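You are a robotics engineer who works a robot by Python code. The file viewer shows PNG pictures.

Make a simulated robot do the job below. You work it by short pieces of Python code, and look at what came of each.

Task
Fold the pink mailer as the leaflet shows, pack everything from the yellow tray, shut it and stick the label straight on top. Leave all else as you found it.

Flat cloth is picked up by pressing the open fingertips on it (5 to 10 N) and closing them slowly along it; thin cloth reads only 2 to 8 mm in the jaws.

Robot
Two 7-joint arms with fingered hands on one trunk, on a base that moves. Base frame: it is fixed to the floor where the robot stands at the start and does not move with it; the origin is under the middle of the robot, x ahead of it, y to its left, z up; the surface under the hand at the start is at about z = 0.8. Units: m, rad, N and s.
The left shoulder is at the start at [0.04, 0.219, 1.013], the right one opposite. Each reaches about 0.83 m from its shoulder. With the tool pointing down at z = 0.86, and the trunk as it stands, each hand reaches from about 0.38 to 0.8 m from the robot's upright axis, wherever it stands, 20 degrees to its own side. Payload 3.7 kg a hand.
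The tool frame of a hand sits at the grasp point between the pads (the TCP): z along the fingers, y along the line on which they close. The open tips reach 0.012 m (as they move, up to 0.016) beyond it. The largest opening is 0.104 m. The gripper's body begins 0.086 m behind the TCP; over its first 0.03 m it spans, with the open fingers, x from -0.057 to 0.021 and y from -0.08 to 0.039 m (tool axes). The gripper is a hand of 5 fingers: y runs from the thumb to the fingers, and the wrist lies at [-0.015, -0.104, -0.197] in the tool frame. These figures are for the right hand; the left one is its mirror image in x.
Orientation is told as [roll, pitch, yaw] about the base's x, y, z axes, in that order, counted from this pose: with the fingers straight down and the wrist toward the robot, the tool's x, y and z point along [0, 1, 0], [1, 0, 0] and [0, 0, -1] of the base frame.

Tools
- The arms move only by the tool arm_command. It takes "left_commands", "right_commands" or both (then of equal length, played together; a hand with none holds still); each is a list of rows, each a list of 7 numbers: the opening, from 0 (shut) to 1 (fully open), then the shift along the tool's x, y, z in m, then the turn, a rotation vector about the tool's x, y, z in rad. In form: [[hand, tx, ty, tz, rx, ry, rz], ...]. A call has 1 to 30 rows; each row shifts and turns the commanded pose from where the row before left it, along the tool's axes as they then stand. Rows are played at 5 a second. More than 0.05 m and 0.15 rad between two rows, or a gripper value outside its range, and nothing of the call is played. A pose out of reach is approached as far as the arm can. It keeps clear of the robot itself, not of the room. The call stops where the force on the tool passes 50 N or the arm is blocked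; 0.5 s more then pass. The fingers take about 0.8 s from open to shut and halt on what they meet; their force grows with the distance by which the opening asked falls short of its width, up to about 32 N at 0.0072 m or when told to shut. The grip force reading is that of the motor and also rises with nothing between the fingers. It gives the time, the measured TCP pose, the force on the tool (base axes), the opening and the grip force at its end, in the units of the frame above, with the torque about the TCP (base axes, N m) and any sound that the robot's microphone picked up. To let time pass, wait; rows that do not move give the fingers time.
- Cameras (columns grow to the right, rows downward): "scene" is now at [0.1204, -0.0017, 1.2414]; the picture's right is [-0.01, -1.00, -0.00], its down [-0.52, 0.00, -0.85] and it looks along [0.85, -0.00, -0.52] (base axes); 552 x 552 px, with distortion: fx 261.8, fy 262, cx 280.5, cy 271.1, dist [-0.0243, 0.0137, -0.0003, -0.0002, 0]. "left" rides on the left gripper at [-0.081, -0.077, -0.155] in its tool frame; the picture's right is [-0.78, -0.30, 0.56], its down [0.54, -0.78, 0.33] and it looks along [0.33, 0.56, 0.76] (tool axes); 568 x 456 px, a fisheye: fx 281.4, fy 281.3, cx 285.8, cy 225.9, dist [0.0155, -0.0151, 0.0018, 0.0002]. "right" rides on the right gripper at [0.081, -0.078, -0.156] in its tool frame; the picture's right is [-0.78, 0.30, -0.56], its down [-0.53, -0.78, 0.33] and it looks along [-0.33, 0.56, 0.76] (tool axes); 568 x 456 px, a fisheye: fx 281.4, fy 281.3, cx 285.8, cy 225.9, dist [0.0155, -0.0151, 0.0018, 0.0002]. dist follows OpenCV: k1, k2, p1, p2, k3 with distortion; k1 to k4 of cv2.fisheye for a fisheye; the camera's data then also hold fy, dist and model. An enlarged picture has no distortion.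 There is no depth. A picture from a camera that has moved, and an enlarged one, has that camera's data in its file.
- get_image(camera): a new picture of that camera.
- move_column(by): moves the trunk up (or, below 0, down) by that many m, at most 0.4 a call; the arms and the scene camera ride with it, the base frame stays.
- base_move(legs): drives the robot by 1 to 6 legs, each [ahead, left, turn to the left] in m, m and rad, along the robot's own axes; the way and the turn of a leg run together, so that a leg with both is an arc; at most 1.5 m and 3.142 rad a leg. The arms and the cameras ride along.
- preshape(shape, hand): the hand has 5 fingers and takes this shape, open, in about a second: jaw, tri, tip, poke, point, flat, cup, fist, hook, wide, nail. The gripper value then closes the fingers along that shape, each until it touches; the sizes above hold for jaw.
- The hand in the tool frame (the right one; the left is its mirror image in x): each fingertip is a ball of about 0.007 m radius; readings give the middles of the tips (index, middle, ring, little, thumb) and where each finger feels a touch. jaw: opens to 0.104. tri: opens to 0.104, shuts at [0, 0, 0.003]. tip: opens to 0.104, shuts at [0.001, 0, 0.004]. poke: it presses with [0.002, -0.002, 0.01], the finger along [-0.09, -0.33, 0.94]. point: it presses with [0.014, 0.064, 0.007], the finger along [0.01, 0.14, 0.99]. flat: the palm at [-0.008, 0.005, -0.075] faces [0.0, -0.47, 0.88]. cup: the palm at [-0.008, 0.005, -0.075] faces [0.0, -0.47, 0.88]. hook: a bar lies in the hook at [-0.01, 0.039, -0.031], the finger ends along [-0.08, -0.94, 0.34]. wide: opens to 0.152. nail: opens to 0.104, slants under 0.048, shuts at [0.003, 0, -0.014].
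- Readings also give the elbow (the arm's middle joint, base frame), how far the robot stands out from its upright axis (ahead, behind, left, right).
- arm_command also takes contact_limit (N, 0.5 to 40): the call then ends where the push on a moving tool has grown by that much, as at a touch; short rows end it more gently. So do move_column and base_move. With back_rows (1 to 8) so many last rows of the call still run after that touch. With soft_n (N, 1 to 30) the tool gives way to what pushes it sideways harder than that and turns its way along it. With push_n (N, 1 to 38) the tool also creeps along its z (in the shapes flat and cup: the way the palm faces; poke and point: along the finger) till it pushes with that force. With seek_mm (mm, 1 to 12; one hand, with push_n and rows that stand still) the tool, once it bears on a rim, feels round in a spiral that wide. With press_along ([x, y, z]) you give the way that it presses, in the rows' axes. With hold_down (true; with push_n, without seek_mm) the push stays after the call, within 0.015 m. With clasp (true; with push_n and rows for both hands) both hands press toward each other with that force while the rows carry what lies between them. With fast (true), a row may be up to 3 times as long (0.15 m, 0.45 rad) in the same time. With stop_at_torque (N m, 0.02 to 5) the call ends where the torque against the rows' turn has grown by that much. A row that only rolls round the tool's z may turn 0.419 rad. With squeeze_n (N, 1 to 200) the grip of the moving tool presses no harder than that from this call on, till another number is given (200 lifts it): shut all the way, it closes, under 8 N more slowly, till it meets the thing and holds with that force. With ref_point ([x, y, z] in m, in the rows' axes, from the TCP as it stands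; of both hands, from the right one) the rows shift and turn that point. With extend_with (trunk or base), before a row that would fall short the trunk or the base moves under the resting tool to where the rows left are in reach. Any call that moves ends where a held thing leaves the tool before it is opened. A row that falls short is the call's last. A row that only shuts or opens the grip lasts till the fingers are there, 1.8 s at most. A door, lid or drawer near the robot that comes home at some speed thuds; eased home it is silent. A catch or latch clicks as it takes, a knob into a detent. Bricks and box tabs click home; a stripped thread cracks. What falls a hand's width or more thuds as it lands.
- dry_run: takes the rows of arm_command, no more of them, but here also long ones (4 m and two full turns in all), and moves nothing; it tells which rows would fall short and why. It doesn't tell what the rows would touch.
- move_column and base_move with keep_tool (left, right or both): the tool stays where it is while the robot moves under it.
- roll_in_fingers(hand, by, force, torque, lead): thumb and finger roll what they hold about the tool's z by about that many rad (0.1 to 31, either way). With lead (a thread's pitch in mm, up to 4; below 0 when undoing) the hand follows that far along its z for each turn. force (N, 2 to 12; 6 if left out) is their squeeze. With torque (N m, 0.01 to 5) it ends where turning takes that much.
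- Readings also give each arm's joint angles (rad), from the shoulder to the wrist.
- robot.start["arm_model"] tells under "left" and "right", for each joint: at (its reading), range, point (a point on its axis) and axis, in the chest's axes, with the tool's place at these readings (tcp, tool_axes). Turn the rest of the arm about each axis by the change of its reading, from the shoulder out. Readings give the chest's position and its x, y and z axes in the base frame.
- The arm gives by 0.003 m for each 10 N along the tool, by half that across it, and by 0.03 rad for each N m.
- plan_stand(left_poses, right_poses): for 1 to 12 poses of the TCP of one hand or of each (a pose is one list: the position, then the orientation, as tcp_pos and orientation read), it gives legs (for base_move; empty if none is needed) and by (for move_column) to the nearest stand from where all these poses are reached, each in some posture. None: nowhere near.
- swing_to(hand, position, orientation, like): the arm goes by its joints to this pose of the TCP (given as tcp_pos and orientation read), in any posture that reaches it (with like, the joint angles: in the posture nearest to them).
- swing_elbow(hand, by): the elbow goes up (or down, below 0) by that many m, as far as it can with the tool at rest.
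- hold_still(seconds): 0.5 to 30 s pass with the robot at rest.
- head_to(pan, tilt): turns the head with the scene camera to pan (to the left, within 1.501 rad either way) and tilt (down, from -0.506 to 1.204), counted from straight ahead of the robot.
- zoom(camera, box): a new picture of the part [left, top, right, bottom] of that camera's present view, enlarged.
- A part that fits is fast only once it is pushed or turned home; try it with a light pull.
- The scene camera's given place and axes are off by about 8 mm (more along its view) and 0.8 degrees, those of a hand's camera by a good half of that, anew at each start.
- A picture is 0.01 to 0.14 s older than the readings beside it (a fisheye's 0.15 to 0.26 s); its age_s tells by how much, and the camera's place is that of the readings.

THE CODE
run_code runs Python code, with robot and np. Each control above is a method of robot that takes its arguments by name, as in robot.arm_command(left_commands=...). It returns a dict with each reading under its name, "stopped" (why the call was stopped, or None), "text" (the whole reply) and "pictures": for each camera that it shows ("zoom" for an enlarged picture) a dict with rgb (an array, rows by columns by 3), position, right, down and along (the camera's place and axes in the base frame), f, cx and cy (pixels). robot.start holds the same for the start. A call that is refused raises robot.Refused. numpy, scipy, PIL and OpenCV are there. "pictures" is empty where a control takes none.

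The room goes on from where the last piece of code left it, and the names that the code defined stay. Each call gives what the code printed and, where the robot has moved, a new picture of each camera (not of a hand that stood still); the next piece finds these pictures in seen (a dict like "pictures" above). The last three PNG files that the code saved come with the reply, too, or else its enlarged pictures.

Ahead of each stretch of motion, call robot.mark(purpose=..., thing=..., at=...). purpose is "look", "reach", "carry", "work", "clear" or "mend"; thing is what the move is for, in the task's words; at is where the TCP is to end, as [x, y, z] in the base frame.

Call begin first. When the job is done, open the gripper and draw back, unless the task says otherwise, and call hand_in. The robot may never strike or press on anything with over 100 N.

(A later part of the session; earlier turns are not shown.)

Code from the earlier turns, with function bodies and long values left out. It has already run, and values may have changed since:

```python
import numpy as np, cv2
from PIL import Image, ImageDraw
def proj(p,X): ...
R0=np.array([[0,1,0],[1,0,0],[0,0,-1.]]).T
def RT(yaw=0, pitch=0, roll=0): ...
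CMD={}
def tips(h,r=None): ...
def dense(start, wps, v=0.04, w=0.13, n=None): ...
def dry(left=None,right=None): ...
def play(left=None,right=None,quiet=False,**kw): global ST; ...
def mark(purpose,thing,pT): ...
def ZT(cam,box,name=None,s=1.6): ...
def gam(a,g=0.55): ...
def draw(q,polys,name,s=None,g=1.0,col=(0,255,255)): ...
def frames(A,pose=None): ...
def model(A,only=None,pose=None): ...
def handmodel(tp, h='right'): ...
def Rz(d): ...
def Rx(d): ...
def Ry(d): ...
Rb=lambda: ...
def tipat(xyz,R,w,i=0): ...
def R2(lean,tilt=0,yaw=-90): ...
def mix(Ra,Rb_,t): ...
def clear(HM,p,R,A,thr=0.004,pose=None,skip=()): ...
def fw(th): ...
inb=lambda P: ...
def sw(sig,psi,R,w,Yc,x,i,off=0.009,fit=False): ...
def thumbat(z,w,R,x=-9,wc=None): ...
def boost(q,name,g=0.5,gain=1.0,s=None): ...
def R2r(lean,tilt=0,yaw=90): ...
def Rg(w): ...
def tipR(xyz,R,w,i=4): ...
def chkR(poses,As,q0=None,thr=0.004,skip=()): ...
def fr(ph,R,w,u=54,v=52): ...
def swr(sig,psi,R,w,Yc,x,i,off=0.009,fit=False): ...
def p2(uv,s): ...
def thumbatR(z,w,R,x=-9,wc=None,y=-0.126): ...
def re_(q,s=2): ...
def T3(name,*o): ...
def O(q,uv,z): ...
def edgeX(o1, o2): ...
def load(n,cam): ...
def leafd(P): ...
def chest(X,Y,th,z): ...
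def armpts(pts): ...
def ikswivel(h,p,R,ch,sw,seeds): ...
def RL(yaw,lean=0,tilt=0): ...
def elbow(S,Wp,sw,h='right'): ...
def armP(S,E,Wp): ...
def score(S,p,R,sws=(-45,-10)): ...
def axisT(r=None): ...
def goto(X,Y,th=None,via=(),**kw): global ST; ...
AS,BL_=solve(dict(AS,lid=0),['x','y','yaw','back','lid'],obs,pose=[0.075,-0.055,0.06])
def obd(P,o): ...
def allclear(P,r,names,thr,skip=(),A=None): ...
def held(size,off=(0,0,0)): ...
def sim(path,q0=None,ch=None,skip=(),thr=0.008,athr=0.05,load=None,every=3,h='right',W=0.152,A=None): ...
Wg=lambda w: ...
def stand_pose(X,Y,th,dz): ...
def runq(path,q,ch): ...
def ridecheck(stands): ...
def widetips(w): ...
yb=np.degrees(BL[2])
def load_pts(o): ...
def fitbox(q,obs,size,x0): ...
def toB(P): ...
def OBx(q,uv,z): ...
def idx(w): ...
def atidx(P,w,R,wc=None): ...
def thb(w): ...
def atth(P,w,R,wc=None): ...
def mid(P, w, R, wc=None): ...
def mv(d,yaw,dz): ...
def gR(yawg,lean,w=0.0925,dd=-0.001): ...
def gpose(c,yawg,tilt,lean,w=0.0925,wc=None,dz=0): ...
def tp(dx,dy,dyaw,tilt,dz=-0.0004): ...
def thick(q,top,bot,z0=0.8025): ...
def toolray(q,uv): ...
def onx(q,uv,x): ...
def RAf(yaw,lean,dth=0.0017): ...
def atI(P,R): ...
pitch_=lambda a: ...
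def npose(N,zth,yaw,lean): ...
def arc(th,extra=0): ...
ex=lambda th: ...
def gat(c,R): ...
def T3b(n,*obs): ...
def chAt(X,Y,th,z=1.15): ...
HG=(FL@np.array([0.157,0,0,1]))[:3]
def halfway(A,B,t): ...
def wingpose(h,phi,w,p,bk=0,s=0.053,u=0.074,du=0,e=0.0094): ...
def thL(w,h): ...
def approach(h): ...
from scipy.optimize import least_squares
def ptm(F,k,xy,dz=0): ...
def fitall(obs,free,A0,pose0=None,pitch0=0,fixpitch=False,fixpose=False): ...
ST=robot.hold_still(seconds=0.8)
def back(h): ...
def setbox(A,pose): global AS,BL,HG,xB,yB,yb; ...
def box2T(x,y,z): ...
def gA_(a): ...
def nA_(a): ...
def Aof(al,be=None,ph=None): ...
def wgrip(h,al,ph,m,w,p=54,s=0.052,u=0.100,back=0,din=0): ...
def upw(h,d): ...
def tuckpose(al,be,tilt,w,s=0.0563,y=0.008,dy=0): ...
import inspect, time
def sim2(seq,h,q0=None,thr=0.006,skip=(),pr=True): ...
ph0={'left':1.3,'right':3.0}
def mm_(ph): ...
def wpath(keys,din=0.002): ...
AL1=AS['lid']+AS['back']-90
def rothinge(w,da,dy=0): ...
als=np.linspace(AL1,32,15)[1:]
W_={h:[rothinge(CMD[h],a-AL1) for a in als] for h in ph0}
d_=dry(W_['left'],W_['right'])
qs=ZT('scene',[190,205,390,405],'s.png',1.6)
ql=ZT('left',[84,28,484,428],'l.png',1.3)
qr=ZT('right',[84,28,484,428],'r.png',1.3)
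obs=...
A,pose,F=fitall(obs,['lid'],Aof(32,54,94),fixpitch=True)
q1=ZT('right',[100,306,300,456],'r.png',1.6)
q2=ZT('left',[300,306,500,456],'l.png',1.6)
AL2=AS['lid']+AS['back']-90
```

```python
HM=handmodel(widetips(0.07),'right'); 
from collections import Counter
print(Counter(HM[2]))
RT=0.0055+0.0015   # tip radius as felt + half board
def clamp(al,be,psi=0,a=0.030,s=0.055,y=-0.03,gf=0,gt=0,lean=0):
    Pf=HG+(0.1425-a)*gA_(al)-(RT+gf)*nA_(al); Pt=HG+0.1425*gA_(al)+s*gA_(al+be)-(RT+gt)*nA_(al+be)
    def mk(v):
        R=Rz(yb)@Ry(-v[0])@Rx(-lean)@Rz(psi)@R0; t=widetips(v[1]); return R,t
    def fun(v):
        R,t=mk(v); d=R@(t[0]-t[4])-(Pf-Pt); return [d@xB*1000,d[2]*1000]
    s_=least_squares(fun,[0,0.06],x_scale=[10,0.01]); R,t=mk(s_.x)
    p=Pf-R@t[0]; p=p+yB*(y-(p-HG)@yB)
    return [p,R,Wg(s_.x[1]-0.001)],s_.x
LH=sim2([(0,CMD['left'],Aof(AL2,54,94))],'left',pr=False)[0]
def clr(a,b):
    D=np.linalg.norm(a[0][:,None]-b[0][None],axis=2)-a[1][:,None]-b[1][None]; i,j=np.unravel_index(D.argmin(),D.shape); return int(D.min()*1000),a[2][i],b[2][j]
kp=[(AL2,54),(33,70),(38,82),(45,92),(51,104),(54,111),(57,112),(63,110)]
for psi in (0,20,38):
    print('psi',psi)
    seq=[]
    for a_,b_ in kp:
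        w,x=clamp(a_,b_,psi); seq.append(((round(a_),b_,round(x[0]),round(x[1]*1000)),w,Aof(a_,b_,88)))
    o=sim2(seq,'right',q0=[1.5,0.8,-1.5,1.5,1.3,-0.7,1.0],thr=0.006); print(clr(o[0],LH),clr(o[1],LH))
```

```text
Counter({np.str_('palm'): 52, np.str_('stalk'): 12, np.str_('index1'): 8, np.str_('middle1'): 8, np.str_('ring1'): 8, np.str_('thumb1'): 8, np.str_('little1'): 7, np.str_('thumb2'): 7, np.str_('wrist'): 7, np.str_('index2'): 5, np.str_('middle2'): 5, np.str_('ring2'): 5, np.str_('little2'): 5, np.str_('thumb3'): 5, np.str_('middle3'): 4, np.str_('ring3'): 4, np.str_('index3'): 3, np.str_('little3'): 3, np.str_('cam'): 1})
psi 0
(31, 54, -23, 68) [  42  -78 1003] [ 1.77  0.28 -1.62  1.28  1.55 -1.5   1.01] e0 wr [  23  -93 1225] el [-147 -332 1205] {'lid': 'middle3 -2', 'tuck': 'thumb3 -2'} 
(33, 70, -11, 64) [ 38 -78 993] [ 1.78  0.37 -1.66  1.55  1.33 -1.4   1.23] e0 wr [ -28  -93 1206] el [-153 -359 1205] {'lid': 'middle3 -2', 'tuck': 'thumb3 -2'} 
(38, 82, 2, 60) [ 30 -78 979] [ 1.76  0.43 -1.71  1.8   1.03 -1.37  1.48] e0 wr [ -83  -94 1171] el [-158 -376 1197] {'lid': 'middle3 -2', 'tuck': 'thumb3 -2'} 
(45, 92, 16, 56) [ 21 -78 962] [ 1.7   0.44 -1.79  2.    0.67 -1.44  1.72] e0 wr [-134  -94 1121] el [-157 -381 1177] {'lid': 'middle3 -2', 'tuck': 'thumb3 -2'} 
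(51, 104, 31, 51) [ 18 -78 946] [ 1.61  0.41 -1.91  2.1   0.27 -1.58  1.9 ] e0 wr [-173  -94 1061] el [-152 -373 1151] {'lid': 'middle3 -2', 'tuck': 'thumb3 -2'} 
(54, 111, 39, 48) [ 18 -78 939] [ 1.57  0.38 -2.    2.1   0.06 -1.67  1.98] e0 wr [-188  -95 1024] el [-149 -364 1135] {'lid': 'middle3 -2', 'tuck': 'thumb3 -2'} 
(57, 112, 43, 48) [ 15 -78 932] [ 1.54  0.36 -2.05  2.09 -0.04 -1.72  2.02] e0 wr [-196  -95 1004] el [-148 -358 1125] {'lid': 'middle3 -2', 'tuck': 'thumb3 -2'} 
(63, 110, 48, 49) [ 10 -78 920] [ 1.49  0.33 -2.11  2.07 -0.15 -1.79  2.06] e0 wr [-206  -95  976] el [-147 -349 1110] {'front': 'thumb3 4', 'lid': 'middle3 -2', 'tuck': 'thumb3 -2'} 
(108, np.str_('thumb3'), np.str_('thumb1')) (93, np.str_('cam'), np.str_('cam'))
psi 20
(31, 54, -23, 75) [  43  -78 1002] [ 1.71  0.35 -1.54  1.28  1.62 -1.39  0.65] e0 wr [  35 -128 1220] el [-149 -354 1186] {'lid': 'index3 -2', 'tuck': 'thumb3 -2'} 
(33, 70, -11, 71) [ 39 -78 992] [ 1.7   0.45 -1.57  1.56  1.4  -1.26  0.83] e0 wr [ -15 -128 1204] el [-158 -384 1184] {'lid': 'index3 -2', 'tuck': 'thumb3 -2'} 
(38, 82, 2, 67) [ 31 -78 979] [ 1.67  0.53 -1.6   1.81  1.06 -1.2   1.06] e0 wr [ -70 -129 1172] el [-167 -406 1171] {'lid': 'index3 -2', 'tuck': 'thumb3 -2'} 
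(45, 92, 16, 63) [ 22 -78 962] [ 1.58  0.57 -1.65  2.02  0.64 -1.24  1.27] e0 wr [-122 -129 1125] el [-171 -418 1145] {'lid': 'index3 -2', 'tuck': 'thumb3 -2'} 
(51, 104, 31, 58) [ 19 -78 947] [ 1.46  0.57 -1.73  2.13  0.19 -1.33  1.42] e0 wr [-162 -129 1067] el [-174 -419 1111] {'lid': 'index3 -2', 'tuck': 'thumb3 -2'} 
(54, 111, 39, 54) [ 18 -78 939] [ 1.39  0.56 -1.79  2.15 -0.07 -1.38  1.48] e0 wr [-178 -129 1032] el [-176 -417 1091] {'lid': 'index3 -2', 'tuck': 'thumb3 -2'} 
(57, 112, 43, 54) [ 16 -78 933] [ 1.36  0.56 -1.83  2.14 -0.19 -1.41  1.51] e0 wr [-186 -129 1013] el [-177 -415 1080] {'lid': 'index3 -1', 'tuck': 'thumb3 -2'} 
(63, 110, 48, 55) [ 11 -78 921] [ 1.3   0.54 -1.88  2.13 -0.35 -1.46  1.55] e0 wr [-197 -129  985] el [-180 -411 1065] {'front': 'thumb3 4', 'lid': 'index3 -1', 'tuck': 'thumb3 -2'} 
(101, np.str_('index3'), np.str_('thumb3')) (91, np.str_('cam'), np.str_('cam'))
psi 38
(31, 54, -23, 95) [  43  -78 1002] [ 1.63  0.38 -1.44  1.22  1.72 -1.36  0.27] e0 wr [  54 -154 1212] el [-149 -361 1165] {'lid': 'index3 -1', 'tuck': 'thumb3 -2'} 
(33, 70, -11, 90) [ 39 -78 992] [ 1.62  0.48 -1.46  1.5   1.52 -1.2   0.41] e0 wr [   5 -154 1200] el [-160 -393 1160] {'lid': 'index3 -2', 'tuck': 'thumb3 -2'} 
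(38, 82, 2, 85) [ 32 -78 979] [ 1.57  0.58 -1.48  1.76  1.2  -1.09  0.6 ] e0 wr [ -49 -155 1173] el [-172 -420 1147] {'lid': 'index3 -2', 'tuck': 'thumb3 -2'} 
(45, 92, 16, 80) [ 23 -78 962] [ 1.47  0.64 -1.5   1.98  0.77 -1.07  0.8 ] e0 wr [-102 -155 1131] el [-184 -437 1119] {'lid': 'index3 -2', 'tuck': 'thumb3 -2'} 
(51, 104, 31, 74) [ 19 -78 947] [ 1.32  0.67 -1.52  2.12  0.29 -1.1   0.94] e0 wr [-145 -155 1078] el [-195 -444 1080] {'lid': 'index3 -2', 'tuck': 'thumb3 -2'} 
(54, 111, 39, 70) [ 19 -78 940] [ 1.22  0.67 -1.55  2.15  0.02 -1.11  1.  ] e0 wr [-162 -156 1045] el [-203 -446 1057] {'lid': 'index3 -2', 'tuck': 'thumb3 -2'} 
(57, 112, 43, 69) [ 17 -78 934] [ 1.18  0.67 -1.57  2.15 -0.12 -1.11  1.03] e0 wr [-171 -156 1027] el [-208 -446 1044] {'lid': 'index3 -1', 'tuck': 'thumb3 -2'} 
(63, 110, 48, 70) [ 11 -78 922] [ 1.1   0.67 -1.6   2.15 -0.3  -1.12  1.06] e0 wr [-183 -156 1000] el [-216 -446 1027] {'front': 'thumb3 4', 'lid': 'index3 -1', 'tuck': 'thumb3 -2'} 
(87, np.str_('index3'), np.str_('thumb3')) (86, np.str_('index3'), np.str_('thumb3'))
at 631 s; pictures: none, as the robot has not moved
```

```python
for be in (54,62,70,80):
    sim2([(be,CMD['left'],Aof(AL2,be,94))],'left',thr=0.035,skip=('wL','lid','spL','iwL','back','base'))
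def back_(w,d,wd=None,dp=(0,0,0)): return [w[0]-w[1][:,2]*d+np.array(dp),w[1],w[2] if wd is None else Wg(wd)]
r0=CMD['right']; C1,x=clamp(AL2,72); print(x)
Rm=halfway(r0[1],C1[1],0.22); Rm2=halfway(r0[1],C1[1],0.6)
wps=[back_(r0,0.002,0.026),back_(r0,0.045,0.034,(0,-0.006,0)),
     [np.array([-0.060,-0.185,0.995]),Rm,Wg(0.05)],[np.array([-0.040,-0.170,1.060]),Rm2,Wg(0.07)],back_(C1,0.062,x[1]+0.012,(0.004,0,0)),back_(C1,0.028,x[1]+0.008,(0.003,0,0))]
P=dense(r0,wps,0.025,0.13); print(len(P))
o=sim2([(i,w,Aof(AL2,54,88)) for i,w in enumerate(P)],'right',thr=0.015)
print([clr(k,LH) for k in o]); print(dry(None,P))
```

```text
54 [ 32  52 940] [ 0.88  0.46 -1.34  2.04 -0.3  -1.84  3.  ] e0 wr [-180   11  999] el [-235  297  961] {'front': 'little2 22'} 
62 [ 32  52 940] [ 0.88  0.46 -1.34  2.04 -0.3  -1.84  3.  ] e0 wr [-180   11  999] el [-235  297  961] {'front': 'little2 22', 'tuck': 'thumb1 26'} 
70 [ 32  52 940] [ 0.88  0.46 -1.34  2.04 -0.3  -1.84  3.  ] e0 wr [-180   11  999] el [-235  297  961] {'front': 'little2 22', 'tuck': 'thumb1 17'} 
80 [ 32  52 940] [ 0.88  0.46 -1.34  2.04 -0.3  -1.84  3.  ] e0 wr [-180   11  999] el [-235  297  961] {'front': 'little2 22', 'tuck': 'thumb2 9'} 
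[-11.07033314   0.06337876]
19
0 [  27 -153  941] [ 0.84  0.5  -1.32  2.09 -0.32 -1.86  3.  ] e0 wr [-186 -114 1000] el [-232 -401  958] {'spR': 'little3 11', 'iwR': 'little3 15', 'wR': 'middle3 7'} 
1 [   2 -166  948] [ 0.83  0.55 -1.32  2.2  -0.33 -1.92  2.99] e0 wr [-210 -127 1007] el [-240 -415  958] {'wR': 'thumb3 14'} 
2 [ -19 -174  958] [ 0.83  0.61 -1.33  2.31 -0.3  -1.95  2.93] e0 wr [-231 -143 1021] el [-245 -431  966]  
3 [ -39 -180  970] [ 0.87  0.68 -1.32  2.43 -0.21 -1.96  2.83] e0 wr [-250 -163 1044] el [-248 -449  981]  
4 [ -55 -184  985] [ 0.94  0.72 -1.31  2.51 -0.07 -1.98  2.75] e4 wr [-259 -176 1068] el [-244 -461 1001]  
5 [ -60 -185  998] [ 1.07  0.75 -1.3   2.51  0.13 -1.96  2.69] e15 wr [-249 -180 1094] el [-231 -467 1031]  
6 [ -59 -184 1012] [ 1.2   0.8  -1.28  2.51  0.36 -1.88  2.61] e15 wr [-239 -192 1125] el [-228 -480 1066]  
7 [ -56 -182 1027] [ 1.3   0.86 -1.25  2.51  0.54 -1.81  2.5 ] e8 wr [-234 -205 1152] el [-232 -492 1092]  
8 [ -53 -180 1041] [ 1.36  0.88 -1.21  2.5   0.67 -1.76  2.37] e0 wr [-230 -212 1174] el [-235 -498 1107]  
9 [ -48 -176 1052] [ 1.42  0.88 -1.17  2.43  0.8  -1.72  2.22] e0 wr [-214 -214 1197] el [-232 -497 1121]  
10 [ -43 -172 1059] [ 1.47  0.86 -1.16  2.36  0.91 -1.7   2.07] e0 wr [-197 -213 1216] el [-227 -493 1131]  
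11 [ -36 -167 1060] [ 1.5   0.83 -1.16  2.28  0.99 -1.68  1.93] e0 wr [-178 -209 1228] el [-220 -485 1137]  
12 [ -21 -153 1060] [ 1.54  0.75 -1.18  2.15  1.04 -1.67  1.78] e0 wr [-149 -195 1238] el [-204 -467 1144]  
13 [   0 -133 1059] [ 1.57  0.65 -1.21  1.99  1.08 -1.66  1.63] e0 wr [-114 -172 1248] el [-185 -440 1151]  
14 [  22 -111 1059] [ 1.6   0.53 -1.24  1.81  1.11 -1.65  1.46] e0 wr [ -78 -146 1256] el [-167 -409 1159]  
15 [  42  -92 1058] [ 1.63  0.42 -1.27  1.62  1.15 -1.65  1.3 ] e0 wr [ -44 -121 1262] el [-154 -377 1168]  
16 [  54  -80 1056] [ 1.65  0.33 -1.29  1.46  1.18 -1.65  1.13] e0 wr [ -18 -101 1267] el [-146 -349 1175]  
17 [  56  -78 1050] [ 1.66  0.3  -1.3   1.4   1.2  -1.66  1.05] e0 wr [  -9  -93 1264] el [-144 -339 1176]  
18 [  49  -78 1022] [ 1.61  0.33 -1.33  1.47  1.17 -1.63  1.1 ] e0 wr [ -15  -93 1235] el [-144 -346 1161] {'tuck': 'thumb3 9'} 
[(31, 'fore', 'fore'), (47, 'fore', 'fore'), (70, 'fore', 'fore'), (98, 'fore', 'fore'), (120, 'fore', 'fore'), (130, np.str_('thumb2'), 'fore'), (132, np.str_('thumb2'), 'fore'), (135, np.str_('thumb2'), 'fore'), (138, np.str_('thumb3'), 'fore'), (140, np.str_('thumb3'), 'fore'), (142, np.str_('thumb3'), 'fore'), (142, np.str_('thumb3'), 'fore'), (142, np.str_('thumb3'), 'fore'), (134, np.str_('thumb2'), np.str_('cam')), (128, np.str_('thumb2'), np.str_('cam')), (128, np.str_('thumb2'), np.str_('cam')), (130, np.str_('thumb2'), np.str_('cam')), (131, np.str_('thumb3'), np.str_('thumb1')), (114, np.str_('thumb3'), np.str_('thumb1'))]
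right hand would fall short: row 5, 6, 7, 8, 9, 10 (row 5: joint 4 at its end (1 is at the shoulder); short by 0.006 m and 0.035 rad; another posture of the arm reaches the last pose; with extend_with the robot looks for a place from which the rows are in reach)
right fingertips at the last pose, as now bent (base frame): [[0.67, -0.192, 1.019], [0.665, -0.207, 1.019], [0.659, -0.222, 1.022], [0.657, -0.237, 1.034], [0.656, -0.192, 1.022]]
at 631 s; pictures: scene
```

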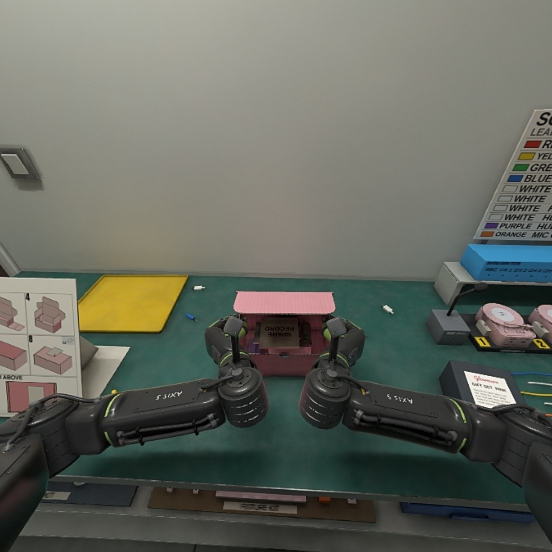

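```python
C1,x=clamp(AL2,70); print(x)
wps=[back_(r0,0.002,0.024),back_(r0,0.036,0.030,(0,-0.004,0)),
     [np.array([-0.006,-0.196,0.968]),halfway(r0[1],C1[1],0.12),Wg(0.036)],[np.array([0.004,-0.200,1.022]),halfway(r0[1],C1[1],0.48),Wg(0.052)],
     [np.array([0.030,-0.150,1.056]),halfway(r0[1],C1[1],0.82),Wg(0.068)],back_(C1,0.052,x[1]+0.010,(0.003,-0.008,0)),back_(C1,0.024,x[1]+0.007,(0.003,0,0))]
P=dense(r0,wps,0.022,0.13); print(len(P))
o=sim2([(i,w,Aof(AL2,54,88)) for i,w in enumerate(P)],'right',thr=0.015)
print([clr(k,LH)[0] for k in o]); print(dry(None,P))
```

```text
[-12.419027     0.06396444]
19
0 [  25 -153  942] [ 0.84  0.5  -1.32  2.1  -0.32 -1.87  3.  ] e0 wr [-188 -114 1000] el [-232 -401  957] {'spR': 'little3 10', 'iwR': 'little3 14', 'wR': 'middle3 5'} 
1 [   2 -163  948] [ 0.83  0.54 -1.33  2.2  -0.34 -1.92  2.99] e0 wr [-210 -125 1007] el [-239 -412  958] {'wR': 'thumb3 14'} 
2 [  -4 -181  958] [ 0.85  0.65 -1.3   2.29 -0.24 -1.87  2.91] e0 wr [-216 -155 1024] el [-247 -443  975]  
3 [  -6 -196  968] [ 0.9   0.76 -1.27  2.36 -0.11 -1.8   2.81] e0 wr [-215 -183 1046] el [-255 -470  998]  
4 [  -5 -198  979] [ 0.96  0.81 -1.24  2.39  0.03 -1.74  2.7 ] e0 wr [-211 -197 1068] el [-255 -483 1017]  
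5 [  -4 -199  989] [ 1.02  0.86 -1.2   2.39  0.18 -1.69  2.58] e0 wr [-203 -210 1091] el [-255 -493 1035]  
6 [  -2 -199 1000] [ 1.09  0.89 -1.17  2.38  0.33 -1.63  2.45] e0 wr [-194 -221 1114] el [-255 -501 1053]  
7 [   0 -200 1010] [ 1.16  0.92 -1.14  2.35  0.48 -1.59  2.3 ] e0 wr [-182 -229 1136] el [-254 -506 1069]  
8 [   3 -200 1019] [ 1.22  0.92 -1.12  2.3   0.62 -1.56  2.15] e0 wr [-169 -236 1158] el [-251 -507 1082]  
9 [   6 -199 1027] [ 1.28  0.91 -1.1   2.24  0.75 -1.55  1.99] e0 wr [-154 -239 1178] el [-246 -505 1094]  
10 [  10 -193 1036] [ 1.35  0.87 -1.1   2.17  0.86 -1.56  1.84] e0 wr [-137 -236 1199] el [-234 -496 1105]  
11 [  15 -183 1045] [ 1.41  0.81 -1.11  2.08  0.95 -1.59  1.7 ] e0 wr [-118 -226 1219] el [-218 -482 1116]  
12 [  21 -170 1052] [ 1.46  0.74 -1.12  1.98  1.02 -1.62  1.56] e0 wr [ -99 -212 1236] el [-202 -464 1127]  
13 [  27 -156 1056] [ 1.51  0.66 -1.14  1.87  1.08 -1.65  1.43] e0 wr [ -78 -195 1249] el [-187 -443 1137]  
14 [  34 -141 1056] [ 1.55  0.57 -1.17  1.75  1.12 -1.67  1.31] e0 wr [ -57 -175 1257] el [-173 -420 1146]  
15 [  44 -117 1054] [ 1.58  0.47 -1.2   1.62  1.14 -1.68  1.21] e0 wr [ -35 -145 1261] el [-158 -389 1154]  
16 [  53  -95 1050] [ 1.6   0.36 -1.23  1.48  1.16 -1.69  1.09] e0 wr [ -14 -116 1262] el [-147 -357 1161]  
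17 [  55  -83 1042] [ 1.61  0.3  -1.25  1.4   1.17 -1.69  1.03] e0 wr [  -5  -98 1257] el [-143 -340 1162]  
18 [  49  -78 1019] [ 1.57  0.31 -1.27  1.45  1.14 -1.67  1.07] e0 wr [ -11  -93 1234] el [-143 -341 1149] {'tuck': 'thumb3 7'} 
[31, 45, 78, 109, 128, 146, 165, 180, 184, 187, 188, 185, 177, 170, 162, 150, 141, 131, 113]
every row is in reach
right fingertips at the last pose, as now bent (base frame): [[0.67, -0.192, 1.016], [0.665, -0.207, 1.016], [0.659, -0.222, 1.019], [0.657, -0.237, 1.031], [0.656, -0.192, 1.02]]
at 631 s; pictures: scene
```

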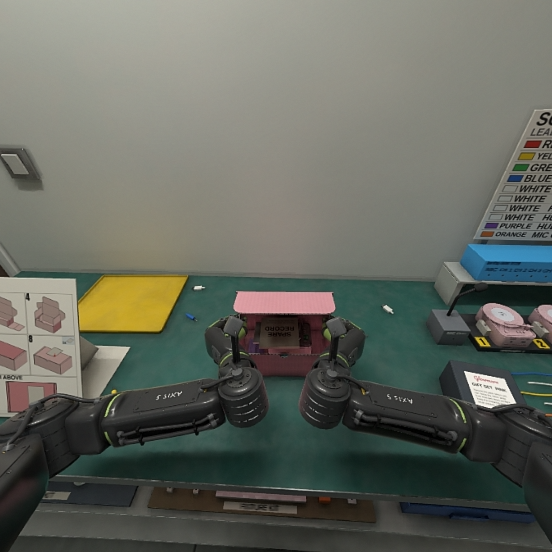

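```python
mark('clear','pink mailer wing',P[2][0])
play(None,[[r0[0],r0[1],Wg(0.022)]]+P[:3],quiet=True)
mark('reach','pink mailer lid and tuck',P[-1][0])
play(None,P[3:])
qs=ZT('scene',[190,205,390,405],'s.png',1.6); ql=ZT('left',[134,128,484,456],'l.png',1.3); qr=ZT('right',[84,56,484,456],'r.png',1.3)
```

```text
t 637.4 stopped None
right pos [  48.9  -76.6 1019.8] ypr [ 0.6 12.6 -0.3] F [ 0.  -0.4 -0.7] Tq [0.03 0.01 0.01] w 0.0706 ff 0.1 elb [-143. -329. 1122.] q [1.456, 0.267, -1.108, 1.461, 1.002, -1.782, 1.016]
  | left_touch: [[-0.0064, 0.0031, 0.0051], [0.0103, 0.0039, 0.0068], [0.028, 0.0011, 0.0017], -, [-0.0002, -0.0016, -0.001]]
  | right joints allow a turn about the tool's z of: [1.396, -1.92]
at 637 s; pictures: scene, right, s.png, l.png, r.png
```

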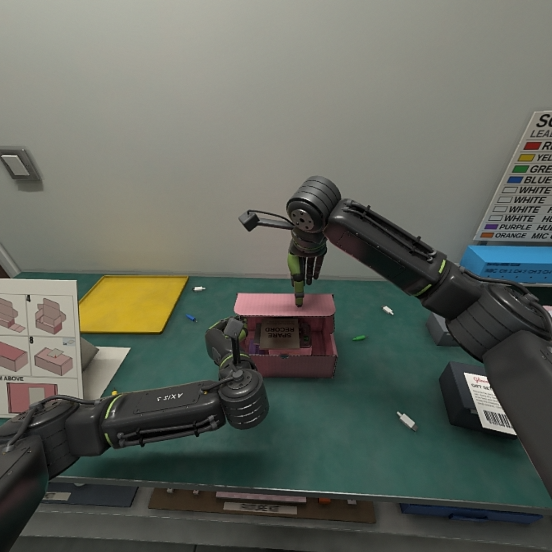

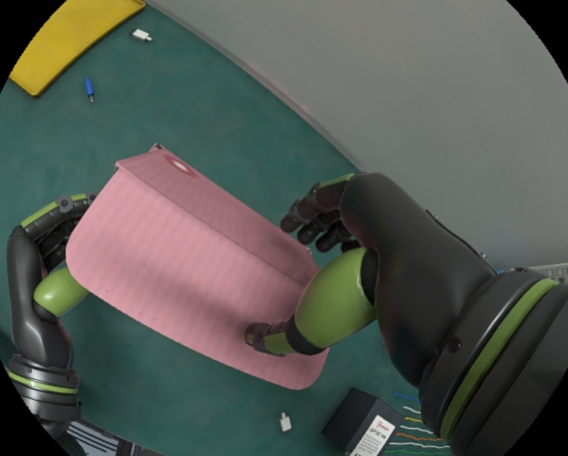

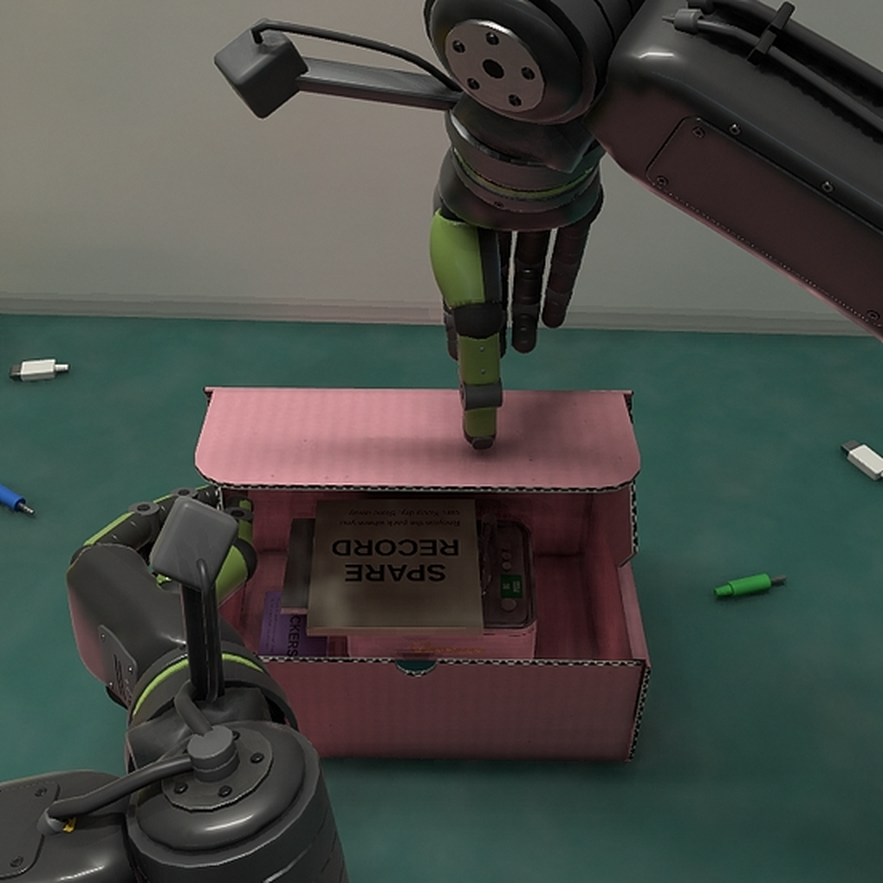

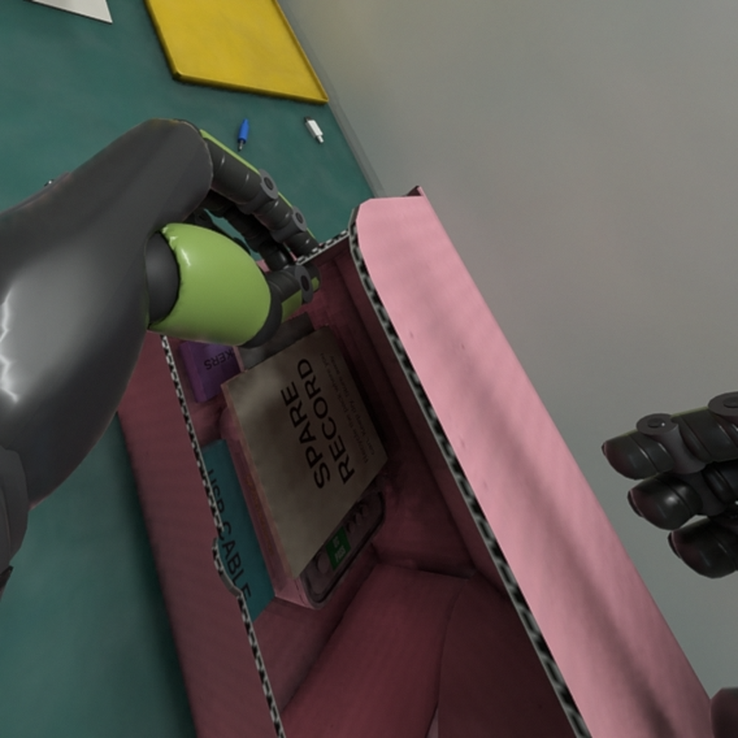

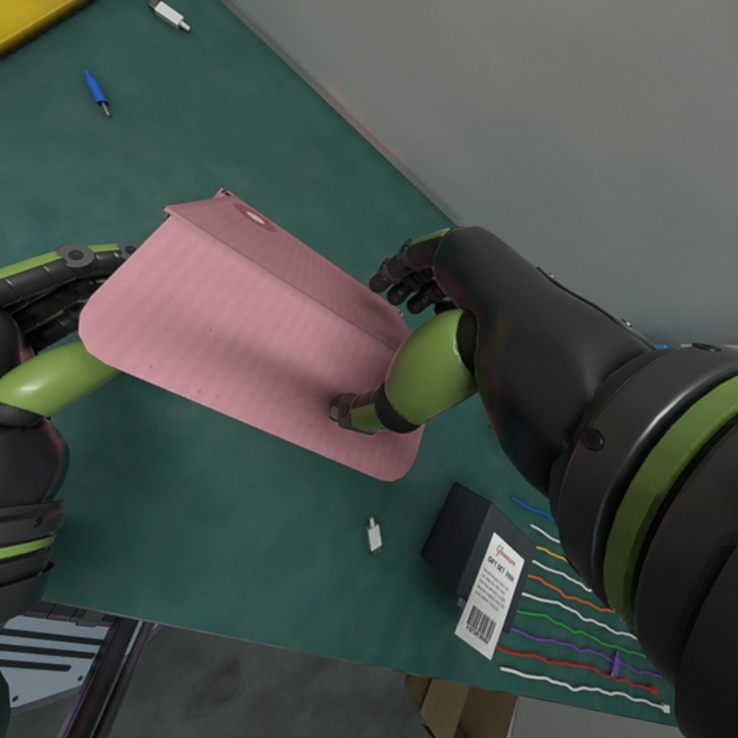

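```python
obs=[(qs,(206,390),'lid',(299.5,106.6)),(qs,(632,393),'lid',(299.5,-106.6)),(ql,(419,188),'lid',(299.5,106.6)),(qr,(165,209),'lid',(299.5,106.6)),
(qs,(393,660),'front',(-156.7,11.5)),(qs,(438,661),'front',(-156.7,-11.5)),(qs,(644,663),'front',(-156.7,-115.3)),(qs,(628,761),'front',(-74.2,-115.3))]
A,pose,F=fitall(obs,['lid'],Aof(AL2,54,90),fixpitch=True)
setbox(A,pose); AL2=AS['lid']+AS['back']-90; print(AL2,HG)
C1,x=clamp(AL2,70); 
P=dense(CMD['right'],[back_(C1,0.010,x[1]+0.003,(0.002,0,0)),C1],0.006,0.05)
mark('reach','pink mailer lid and tuck',P[-1][0])
play(None,P,contact_limit=6); print(tips('right').round(4))
print([l for l in ST['text'].split('\n') if l.startswith('left_force') or l.startswith('left_torque')])
qs=ZT('scene',[190,205,390,405],'s.png',1.6); ql=ZT('left',[184,128,534,456],'l.png',1.3)
```

```text
pose [ 53.7 -48.4   0.5] pitch 0.0 {'lid': 34.2} res [0.7 1.  3.4 2.2 1.1 0.9 0.6 1.2]
32.36974601137209 [ 0.13054553 -0.04770815  0.88375709]
t 639.0 stopped None
right pos [ 40.3 -77.9 995.1] ypr [ 0.3 11.8 -0.3] F [-0.3  0.1  1.6] Tq [0.01 0.   0.01] w 0.0647 ff 0.0 elb [-146. -338. 1104.] q [1.401, 0.297, -1.127, 1.541, 0.965, -1.763, 1.059]
  | left_touch: [[-0.0062, 0.0029, 0.0052], [0.0114, 0.0037, 0.006], [0.0279, 0.0023, 0.0017], -, [0.0005, -0.0027, -0.001]]
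  | right_touch: [-, -, -, -, [0.0, -0.039, 0.009]]
  | right joints allow a turn about the tool's z of: [1.571, -2.094]
[[ 0.0768 -0.0724  0.9832]
 [ 0.0785 -0.0891  0.9836]
 [ 0.0786 -0.1041  0.9874]
 [ 0.0814 -0.1193  0.998 ]
 [-0.0014 -0.0782  1.0014]]
['left_force: [1.3, 2.1, 0.9]', 'left_torque: [0.08, -0.01, 0.13]']
at 639 s; pictures: scene, right, s.png, l.png
```

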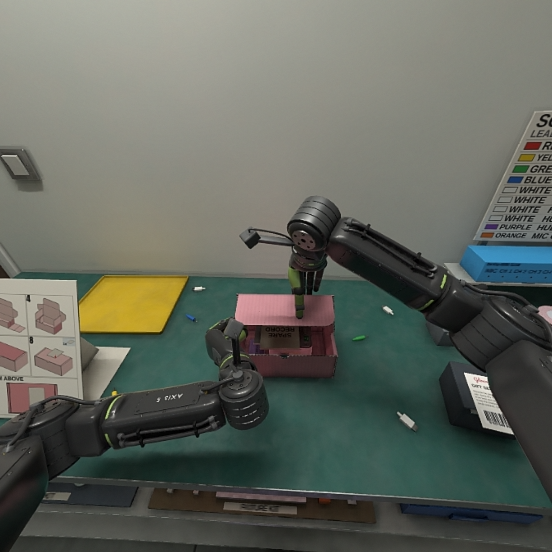

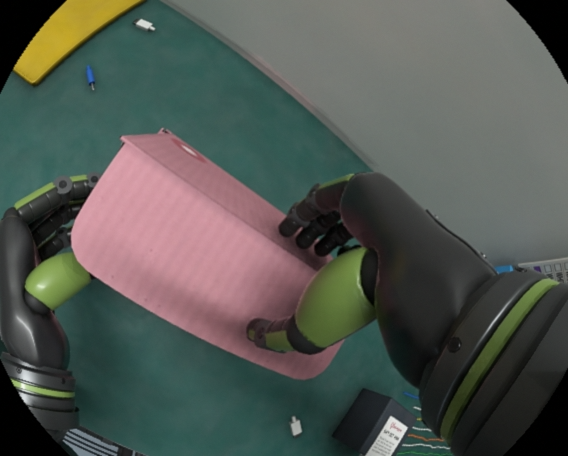

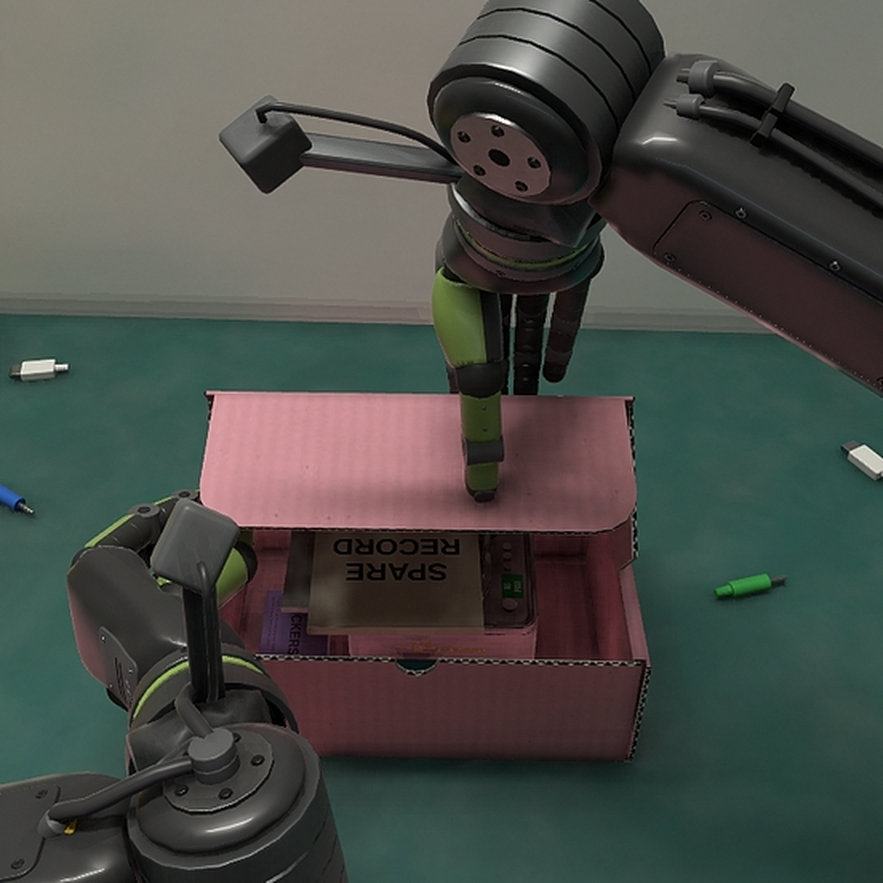

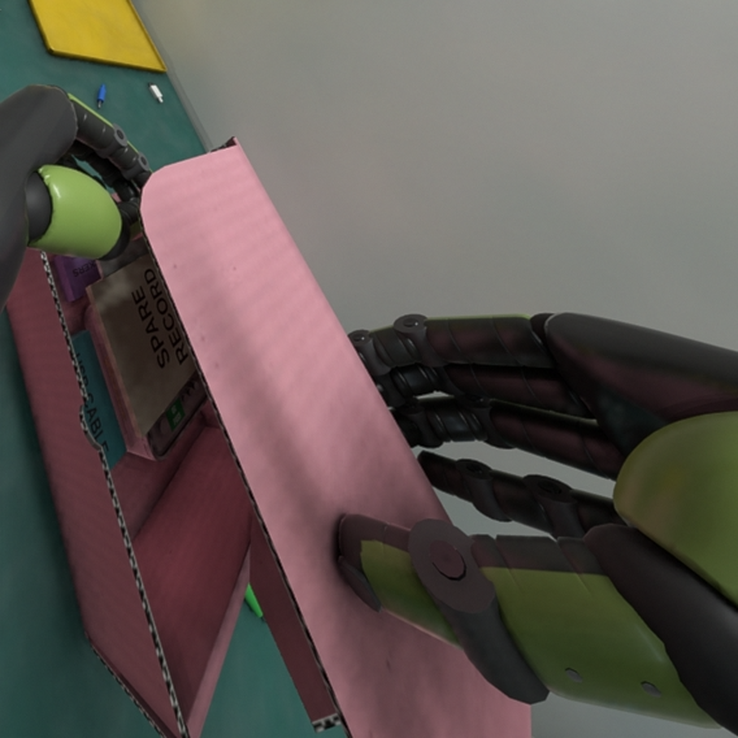

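```python
l0=CMD['left']; Rl=RL(0,0,0)
wps=[back_(l0,0.002,0.022),back_(l0,0.036,0.028,(0,0.005,-0.002)),
     [np.array([-0.008,0.100,0.962]),halfway(l0[1],Rl,0.10),Wg(0.034)],[np.array([0.0,0.150,1.000]),halfway(l0[1],Rl,0.36),Wg(0.04)],[np.array([0.0,0.175,1.01]),halfway(l0[1],Rl,0.5),Wg(0.04)]]
PL=dense(l0,wps,0.022,0.13); print(len(PL))
o=sim2([(i,w,Aof(AL2,71,88)) for i,w in enumerate(PL)],'left',thr=0.015)
RH=sim2([(0,CMD['right'],Aof(AL2,70,88))],'right',pr=False)[0]
print([clr(k,RH)[0] for k in o]); print(dry(PL,None))
kp=[(34,76),(38,84),(42,91),(46,98),(49.5,105),(52,110),(54,112)]
seq=[((a_,b_),clamp(a_,b_)[0],Aof(a_,b_,88)) for a_,b_ in kp]
o2=sim2(seq,'right',thr=0.006); print([clr(k,o[-1])[0] for k in o2])
for a_,b_ in kp+[(56,112),(58,112),(60,111),(63,110)]:
    F_=frames(Aof(a_,b_,88)); t_=ptm(F_,'tuck',(376,0)); f_=ptm(F_,'front',(-156.7,0)); print(a_,b_,((t_-f_)*1000).round(1))
```

```text
10
0 [ 24  55 942] [ 0.86  0.47 -1.35  2.07 -0.32 -1.85  3.  ] e0 wr [-188   14 1000] el [-239  301  961] {'spL': 'little3 10', 'iwL': 'little3 14', 'wL': 'middle3 3'} 
1 [  2  65 947] [ 0.84  0.51 -1.36  2.16 -0.34 -1.9   3.  ] e0 wr [-210   24 1005] el [-246  312  961] {'wL': 'thumb3 13'} 
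2 [ -5  81 954] [ 0.86  0.6  -1.35  2.24 -0.29 -1.87  2.94] e0 wr [-217   48 1017] el [-253  336  974]  
3 [ -8 101 962] [ 0.89  0.71 -1.33  2.32 -0.19 -1.81  2.85] e0 wr [-219   78 1032] el [-263  366  994]  
4 [ -7 115 972] [ 0.94  0.81 -1.31  2.36 -0.08 -1.72  2.75] e0 wr [-216  103 1051] el [-272  389 1016]  
5 [ -4 127 983] [ 1.    0.89 -1.28  2.38  0.05 -1.63  2.64] e0 wr [-209  126 1071] el [-281  409 1039]  
6 [ -1 139 993] [ 1.06  0.97 -1.25  2.38  0.18 -1.54  2.51] e0 wr [-202  147 1091] el [-292  425 1060]  
7 [   0  151 1001] [ 1.12  1.04 -1.23  2.37  0.31 -1.45  2.37] e0 wr [-195  166 1109] el [-304  438 1078]  
8 [   0  163 1006] [ 1.17  1.1  -1.22  2.35  0.43 -1.37  2.22] e0 wr [-188  185 1125] el [-315  448 1093]  
9 [   0  175 1010] [ 1.22  1.15 -1.21  2.32  0.55 -1.31  2.05] e0 wr [-181  202 1139] el [-325  455 1105]  
[97, 107, 121, 122, 118, 114, 112, 112, 115, 118]
every row is in reach
left fingertips at the last pose, as now bent (base frame): [[0.705, 0.056, 1.012], [0.703, 0.069, 1.002], [0.698, 0.083, 0.994], [0.69, 0.102, 0.994], [0.691, 0.057, 1.008]]
(34, 76) [ 36 -79 988] [ 1.36  0.34 -1.15  1.66  0.87 -1.72  1.12] e0 wr [ -48  -94 1195] el [-149 -351 1095] {'lid': 'middle3 -2', 'tuck': 'thumb3 -2'} 
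(38, 84) [ 30 -79 978] [ 1.32  0.39 -1.2   1.83  0.7  -1.69  1.23] e0 wr [ -87  -95 1168] el [-156 -366 1081] {'lid': 'middle3 -2', 'tuck': 'thumb3 -2'} 
(42, 91) [ 25 -79 968] [ 1.27  0.43 -1.27  1.96  0.51 -1.66  1.32] e0 wr [-120  -95 1137] el [-164 -377 1068] {'lid': 'middle3 -2', 'tuck': 'thumb3 -2'} 
(46, 98) [ 22 -79 958] [ 1.22  0.45 -1.36  2.05  0.28 -1.65  1.4 ] e0 wr [-148  -95 1102] el [-171 -384 1053] {'lid': 'middle3 -2', 'tuck': 'thumb3 -2'} 
(49.5, 105) [ 20 -79 949] [ 1.18  0.46 -1.46  2.09  0.05 -1.64  1.48] e0 wr [-170  -95 1066] el [-178 -388 1039] {'lid': 'middle3 -2', 'tuck': 'thumb3 -2'} 
(52, 110) [ 19 -79 943] [ 1.14  0.47 -1.53  2.1  -0.13 -1.64  1.53] e0 wr [-182  -95 1038] el [-183 -389 1029] {'lid': 'middle3 -2', 'tuck': 'thumb3 -2'} 
(54, 112) [ 18 -79 938] [ 1.12  0.47 -1.57  2.1  -0.23 -1.64  1.56] e0 wr [-189  -96 1021] el [-185 -389 1023] {'lid': 'middle3 -2', 'tuck': 'thumb3 -2'} 
[107, 99, 104, 120, 143, 156, 160]
34 76 [-3.3 -0.  92.3]
38 84 [-4.4 -0.  72.1]
42 91 [-3.1 -0.  54. ]
46 98 [ 0.8  0.  37.4]
49.5 105 [ 6.9  0.1 23.8]
52 110 [12.3  0.1 15.3]
54 112 [14.4  0.1  9.8]
56 112 [14.2  0.1  5.2]
58 112 [14.1  0.1  0.5]
60 111 [12.8  0.1 -4. ]
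63 110 [ 11.9   0.1 -10.9]
at 639 s; pictures: scene
```

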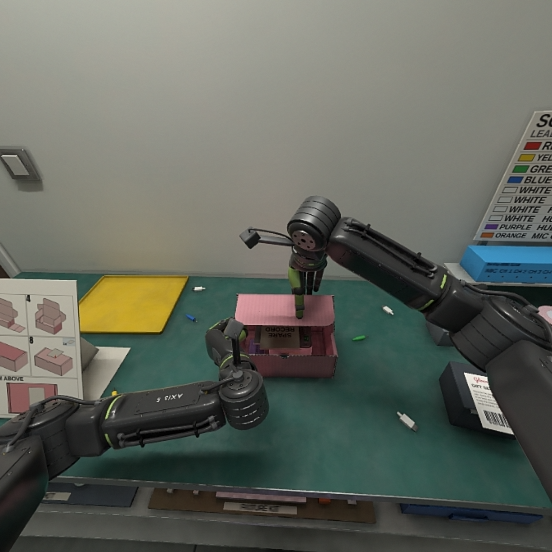

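```python
mark('clear','pink mailer wing',PL[-1][0])
play([[l0[0],l0[1],Wg(0.020)]]+PL,None)
q0_=ZT('scene',[190,205,390,405],'s0.png',1.6)
print([l for l in ST['text'].split('\n') if l.startswith('right_force') or l.startswith('right_touch')])
kk=np.array([(AL2,70),(34,76),(38,84),(42,91),(46,98),(49.5,105),(52,109)]); tt=np.linspace(0,6,15)[1:]
P=[clamp(np.interp(t,range(7),kk[:,0]),np.interp(t,range(7),kk[:,1]))[0] for t in tt]
ftouch=[l for l in ST['text'].split('\n') if l.startswith('right_touch')]
if ftouch:
    mark('work','pink mailer lid and tuck',P[-1][0])
    play(None,P,contact_limit=12); print(tips('right').round(4))
qs=ZT('scene',[190,205,390,405],'s.png',1.6); qr=ZT('right',[84,156,384,456],'r.png',1.3)
```

```text
t 643.2 stopped None
left pos [3.0000e-01 1.7320e+02 1.0105e+03] ypr [ 38.8  -8.3 -38.4] F [ 0.1  0.3 -0.2] Tq [-0.01 -0.01  0.02] w 0.0396 ff 0.0 elb [-326.  442. 1062.] q [0.955, 1.084, -0.89, 2.33, 0.536, -1.391, 1.93]
  | right_touch: [-, [-0.0096, 0.03, 0.0111], -, -, [-0.0001, -0.0319, 0.0093]]
  | left joints allow a turn about the tool's z of: [1.047, -1.396]
['right_force: [0.0, 0.6, 2.3]', 'right_touch: [-, [-0.0096, 0.03, 0.0111], -, -, [-0.0001, -0.0319, 0.0093]]']
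t 646.3 stopped None
right pos [ 16.  -78.6 946.1] ypr [  0.7 -35.6   0.1] F [-3.4  0.2  3.2] Tq [0.02 0.09 0.01] w 0.0483 ff 0.1 elb [-179. -389. 1036.] q [1.192, 0.468, -1.536, 2.121, -0.061, -1.656, 1.539]
  | right_touch: [-, -, -, -, [0.0002, -0.0283, 0.0077]]
  | right joints allow a turn about the tool's z of: [0.524, -1.745]
[[ 0.0443 -0.0717  0.961 ]
 [ 0.0435 -0.0886  0.9613]
 [ 0.0421 -0.1051  0.9655]
 [ 0.037  -0.1199  0.9757]
 [-0.0095 -0.0788  0.9247]]
at 646 s; pictures: scene, right, left, s0.png, s.png, r.png
```

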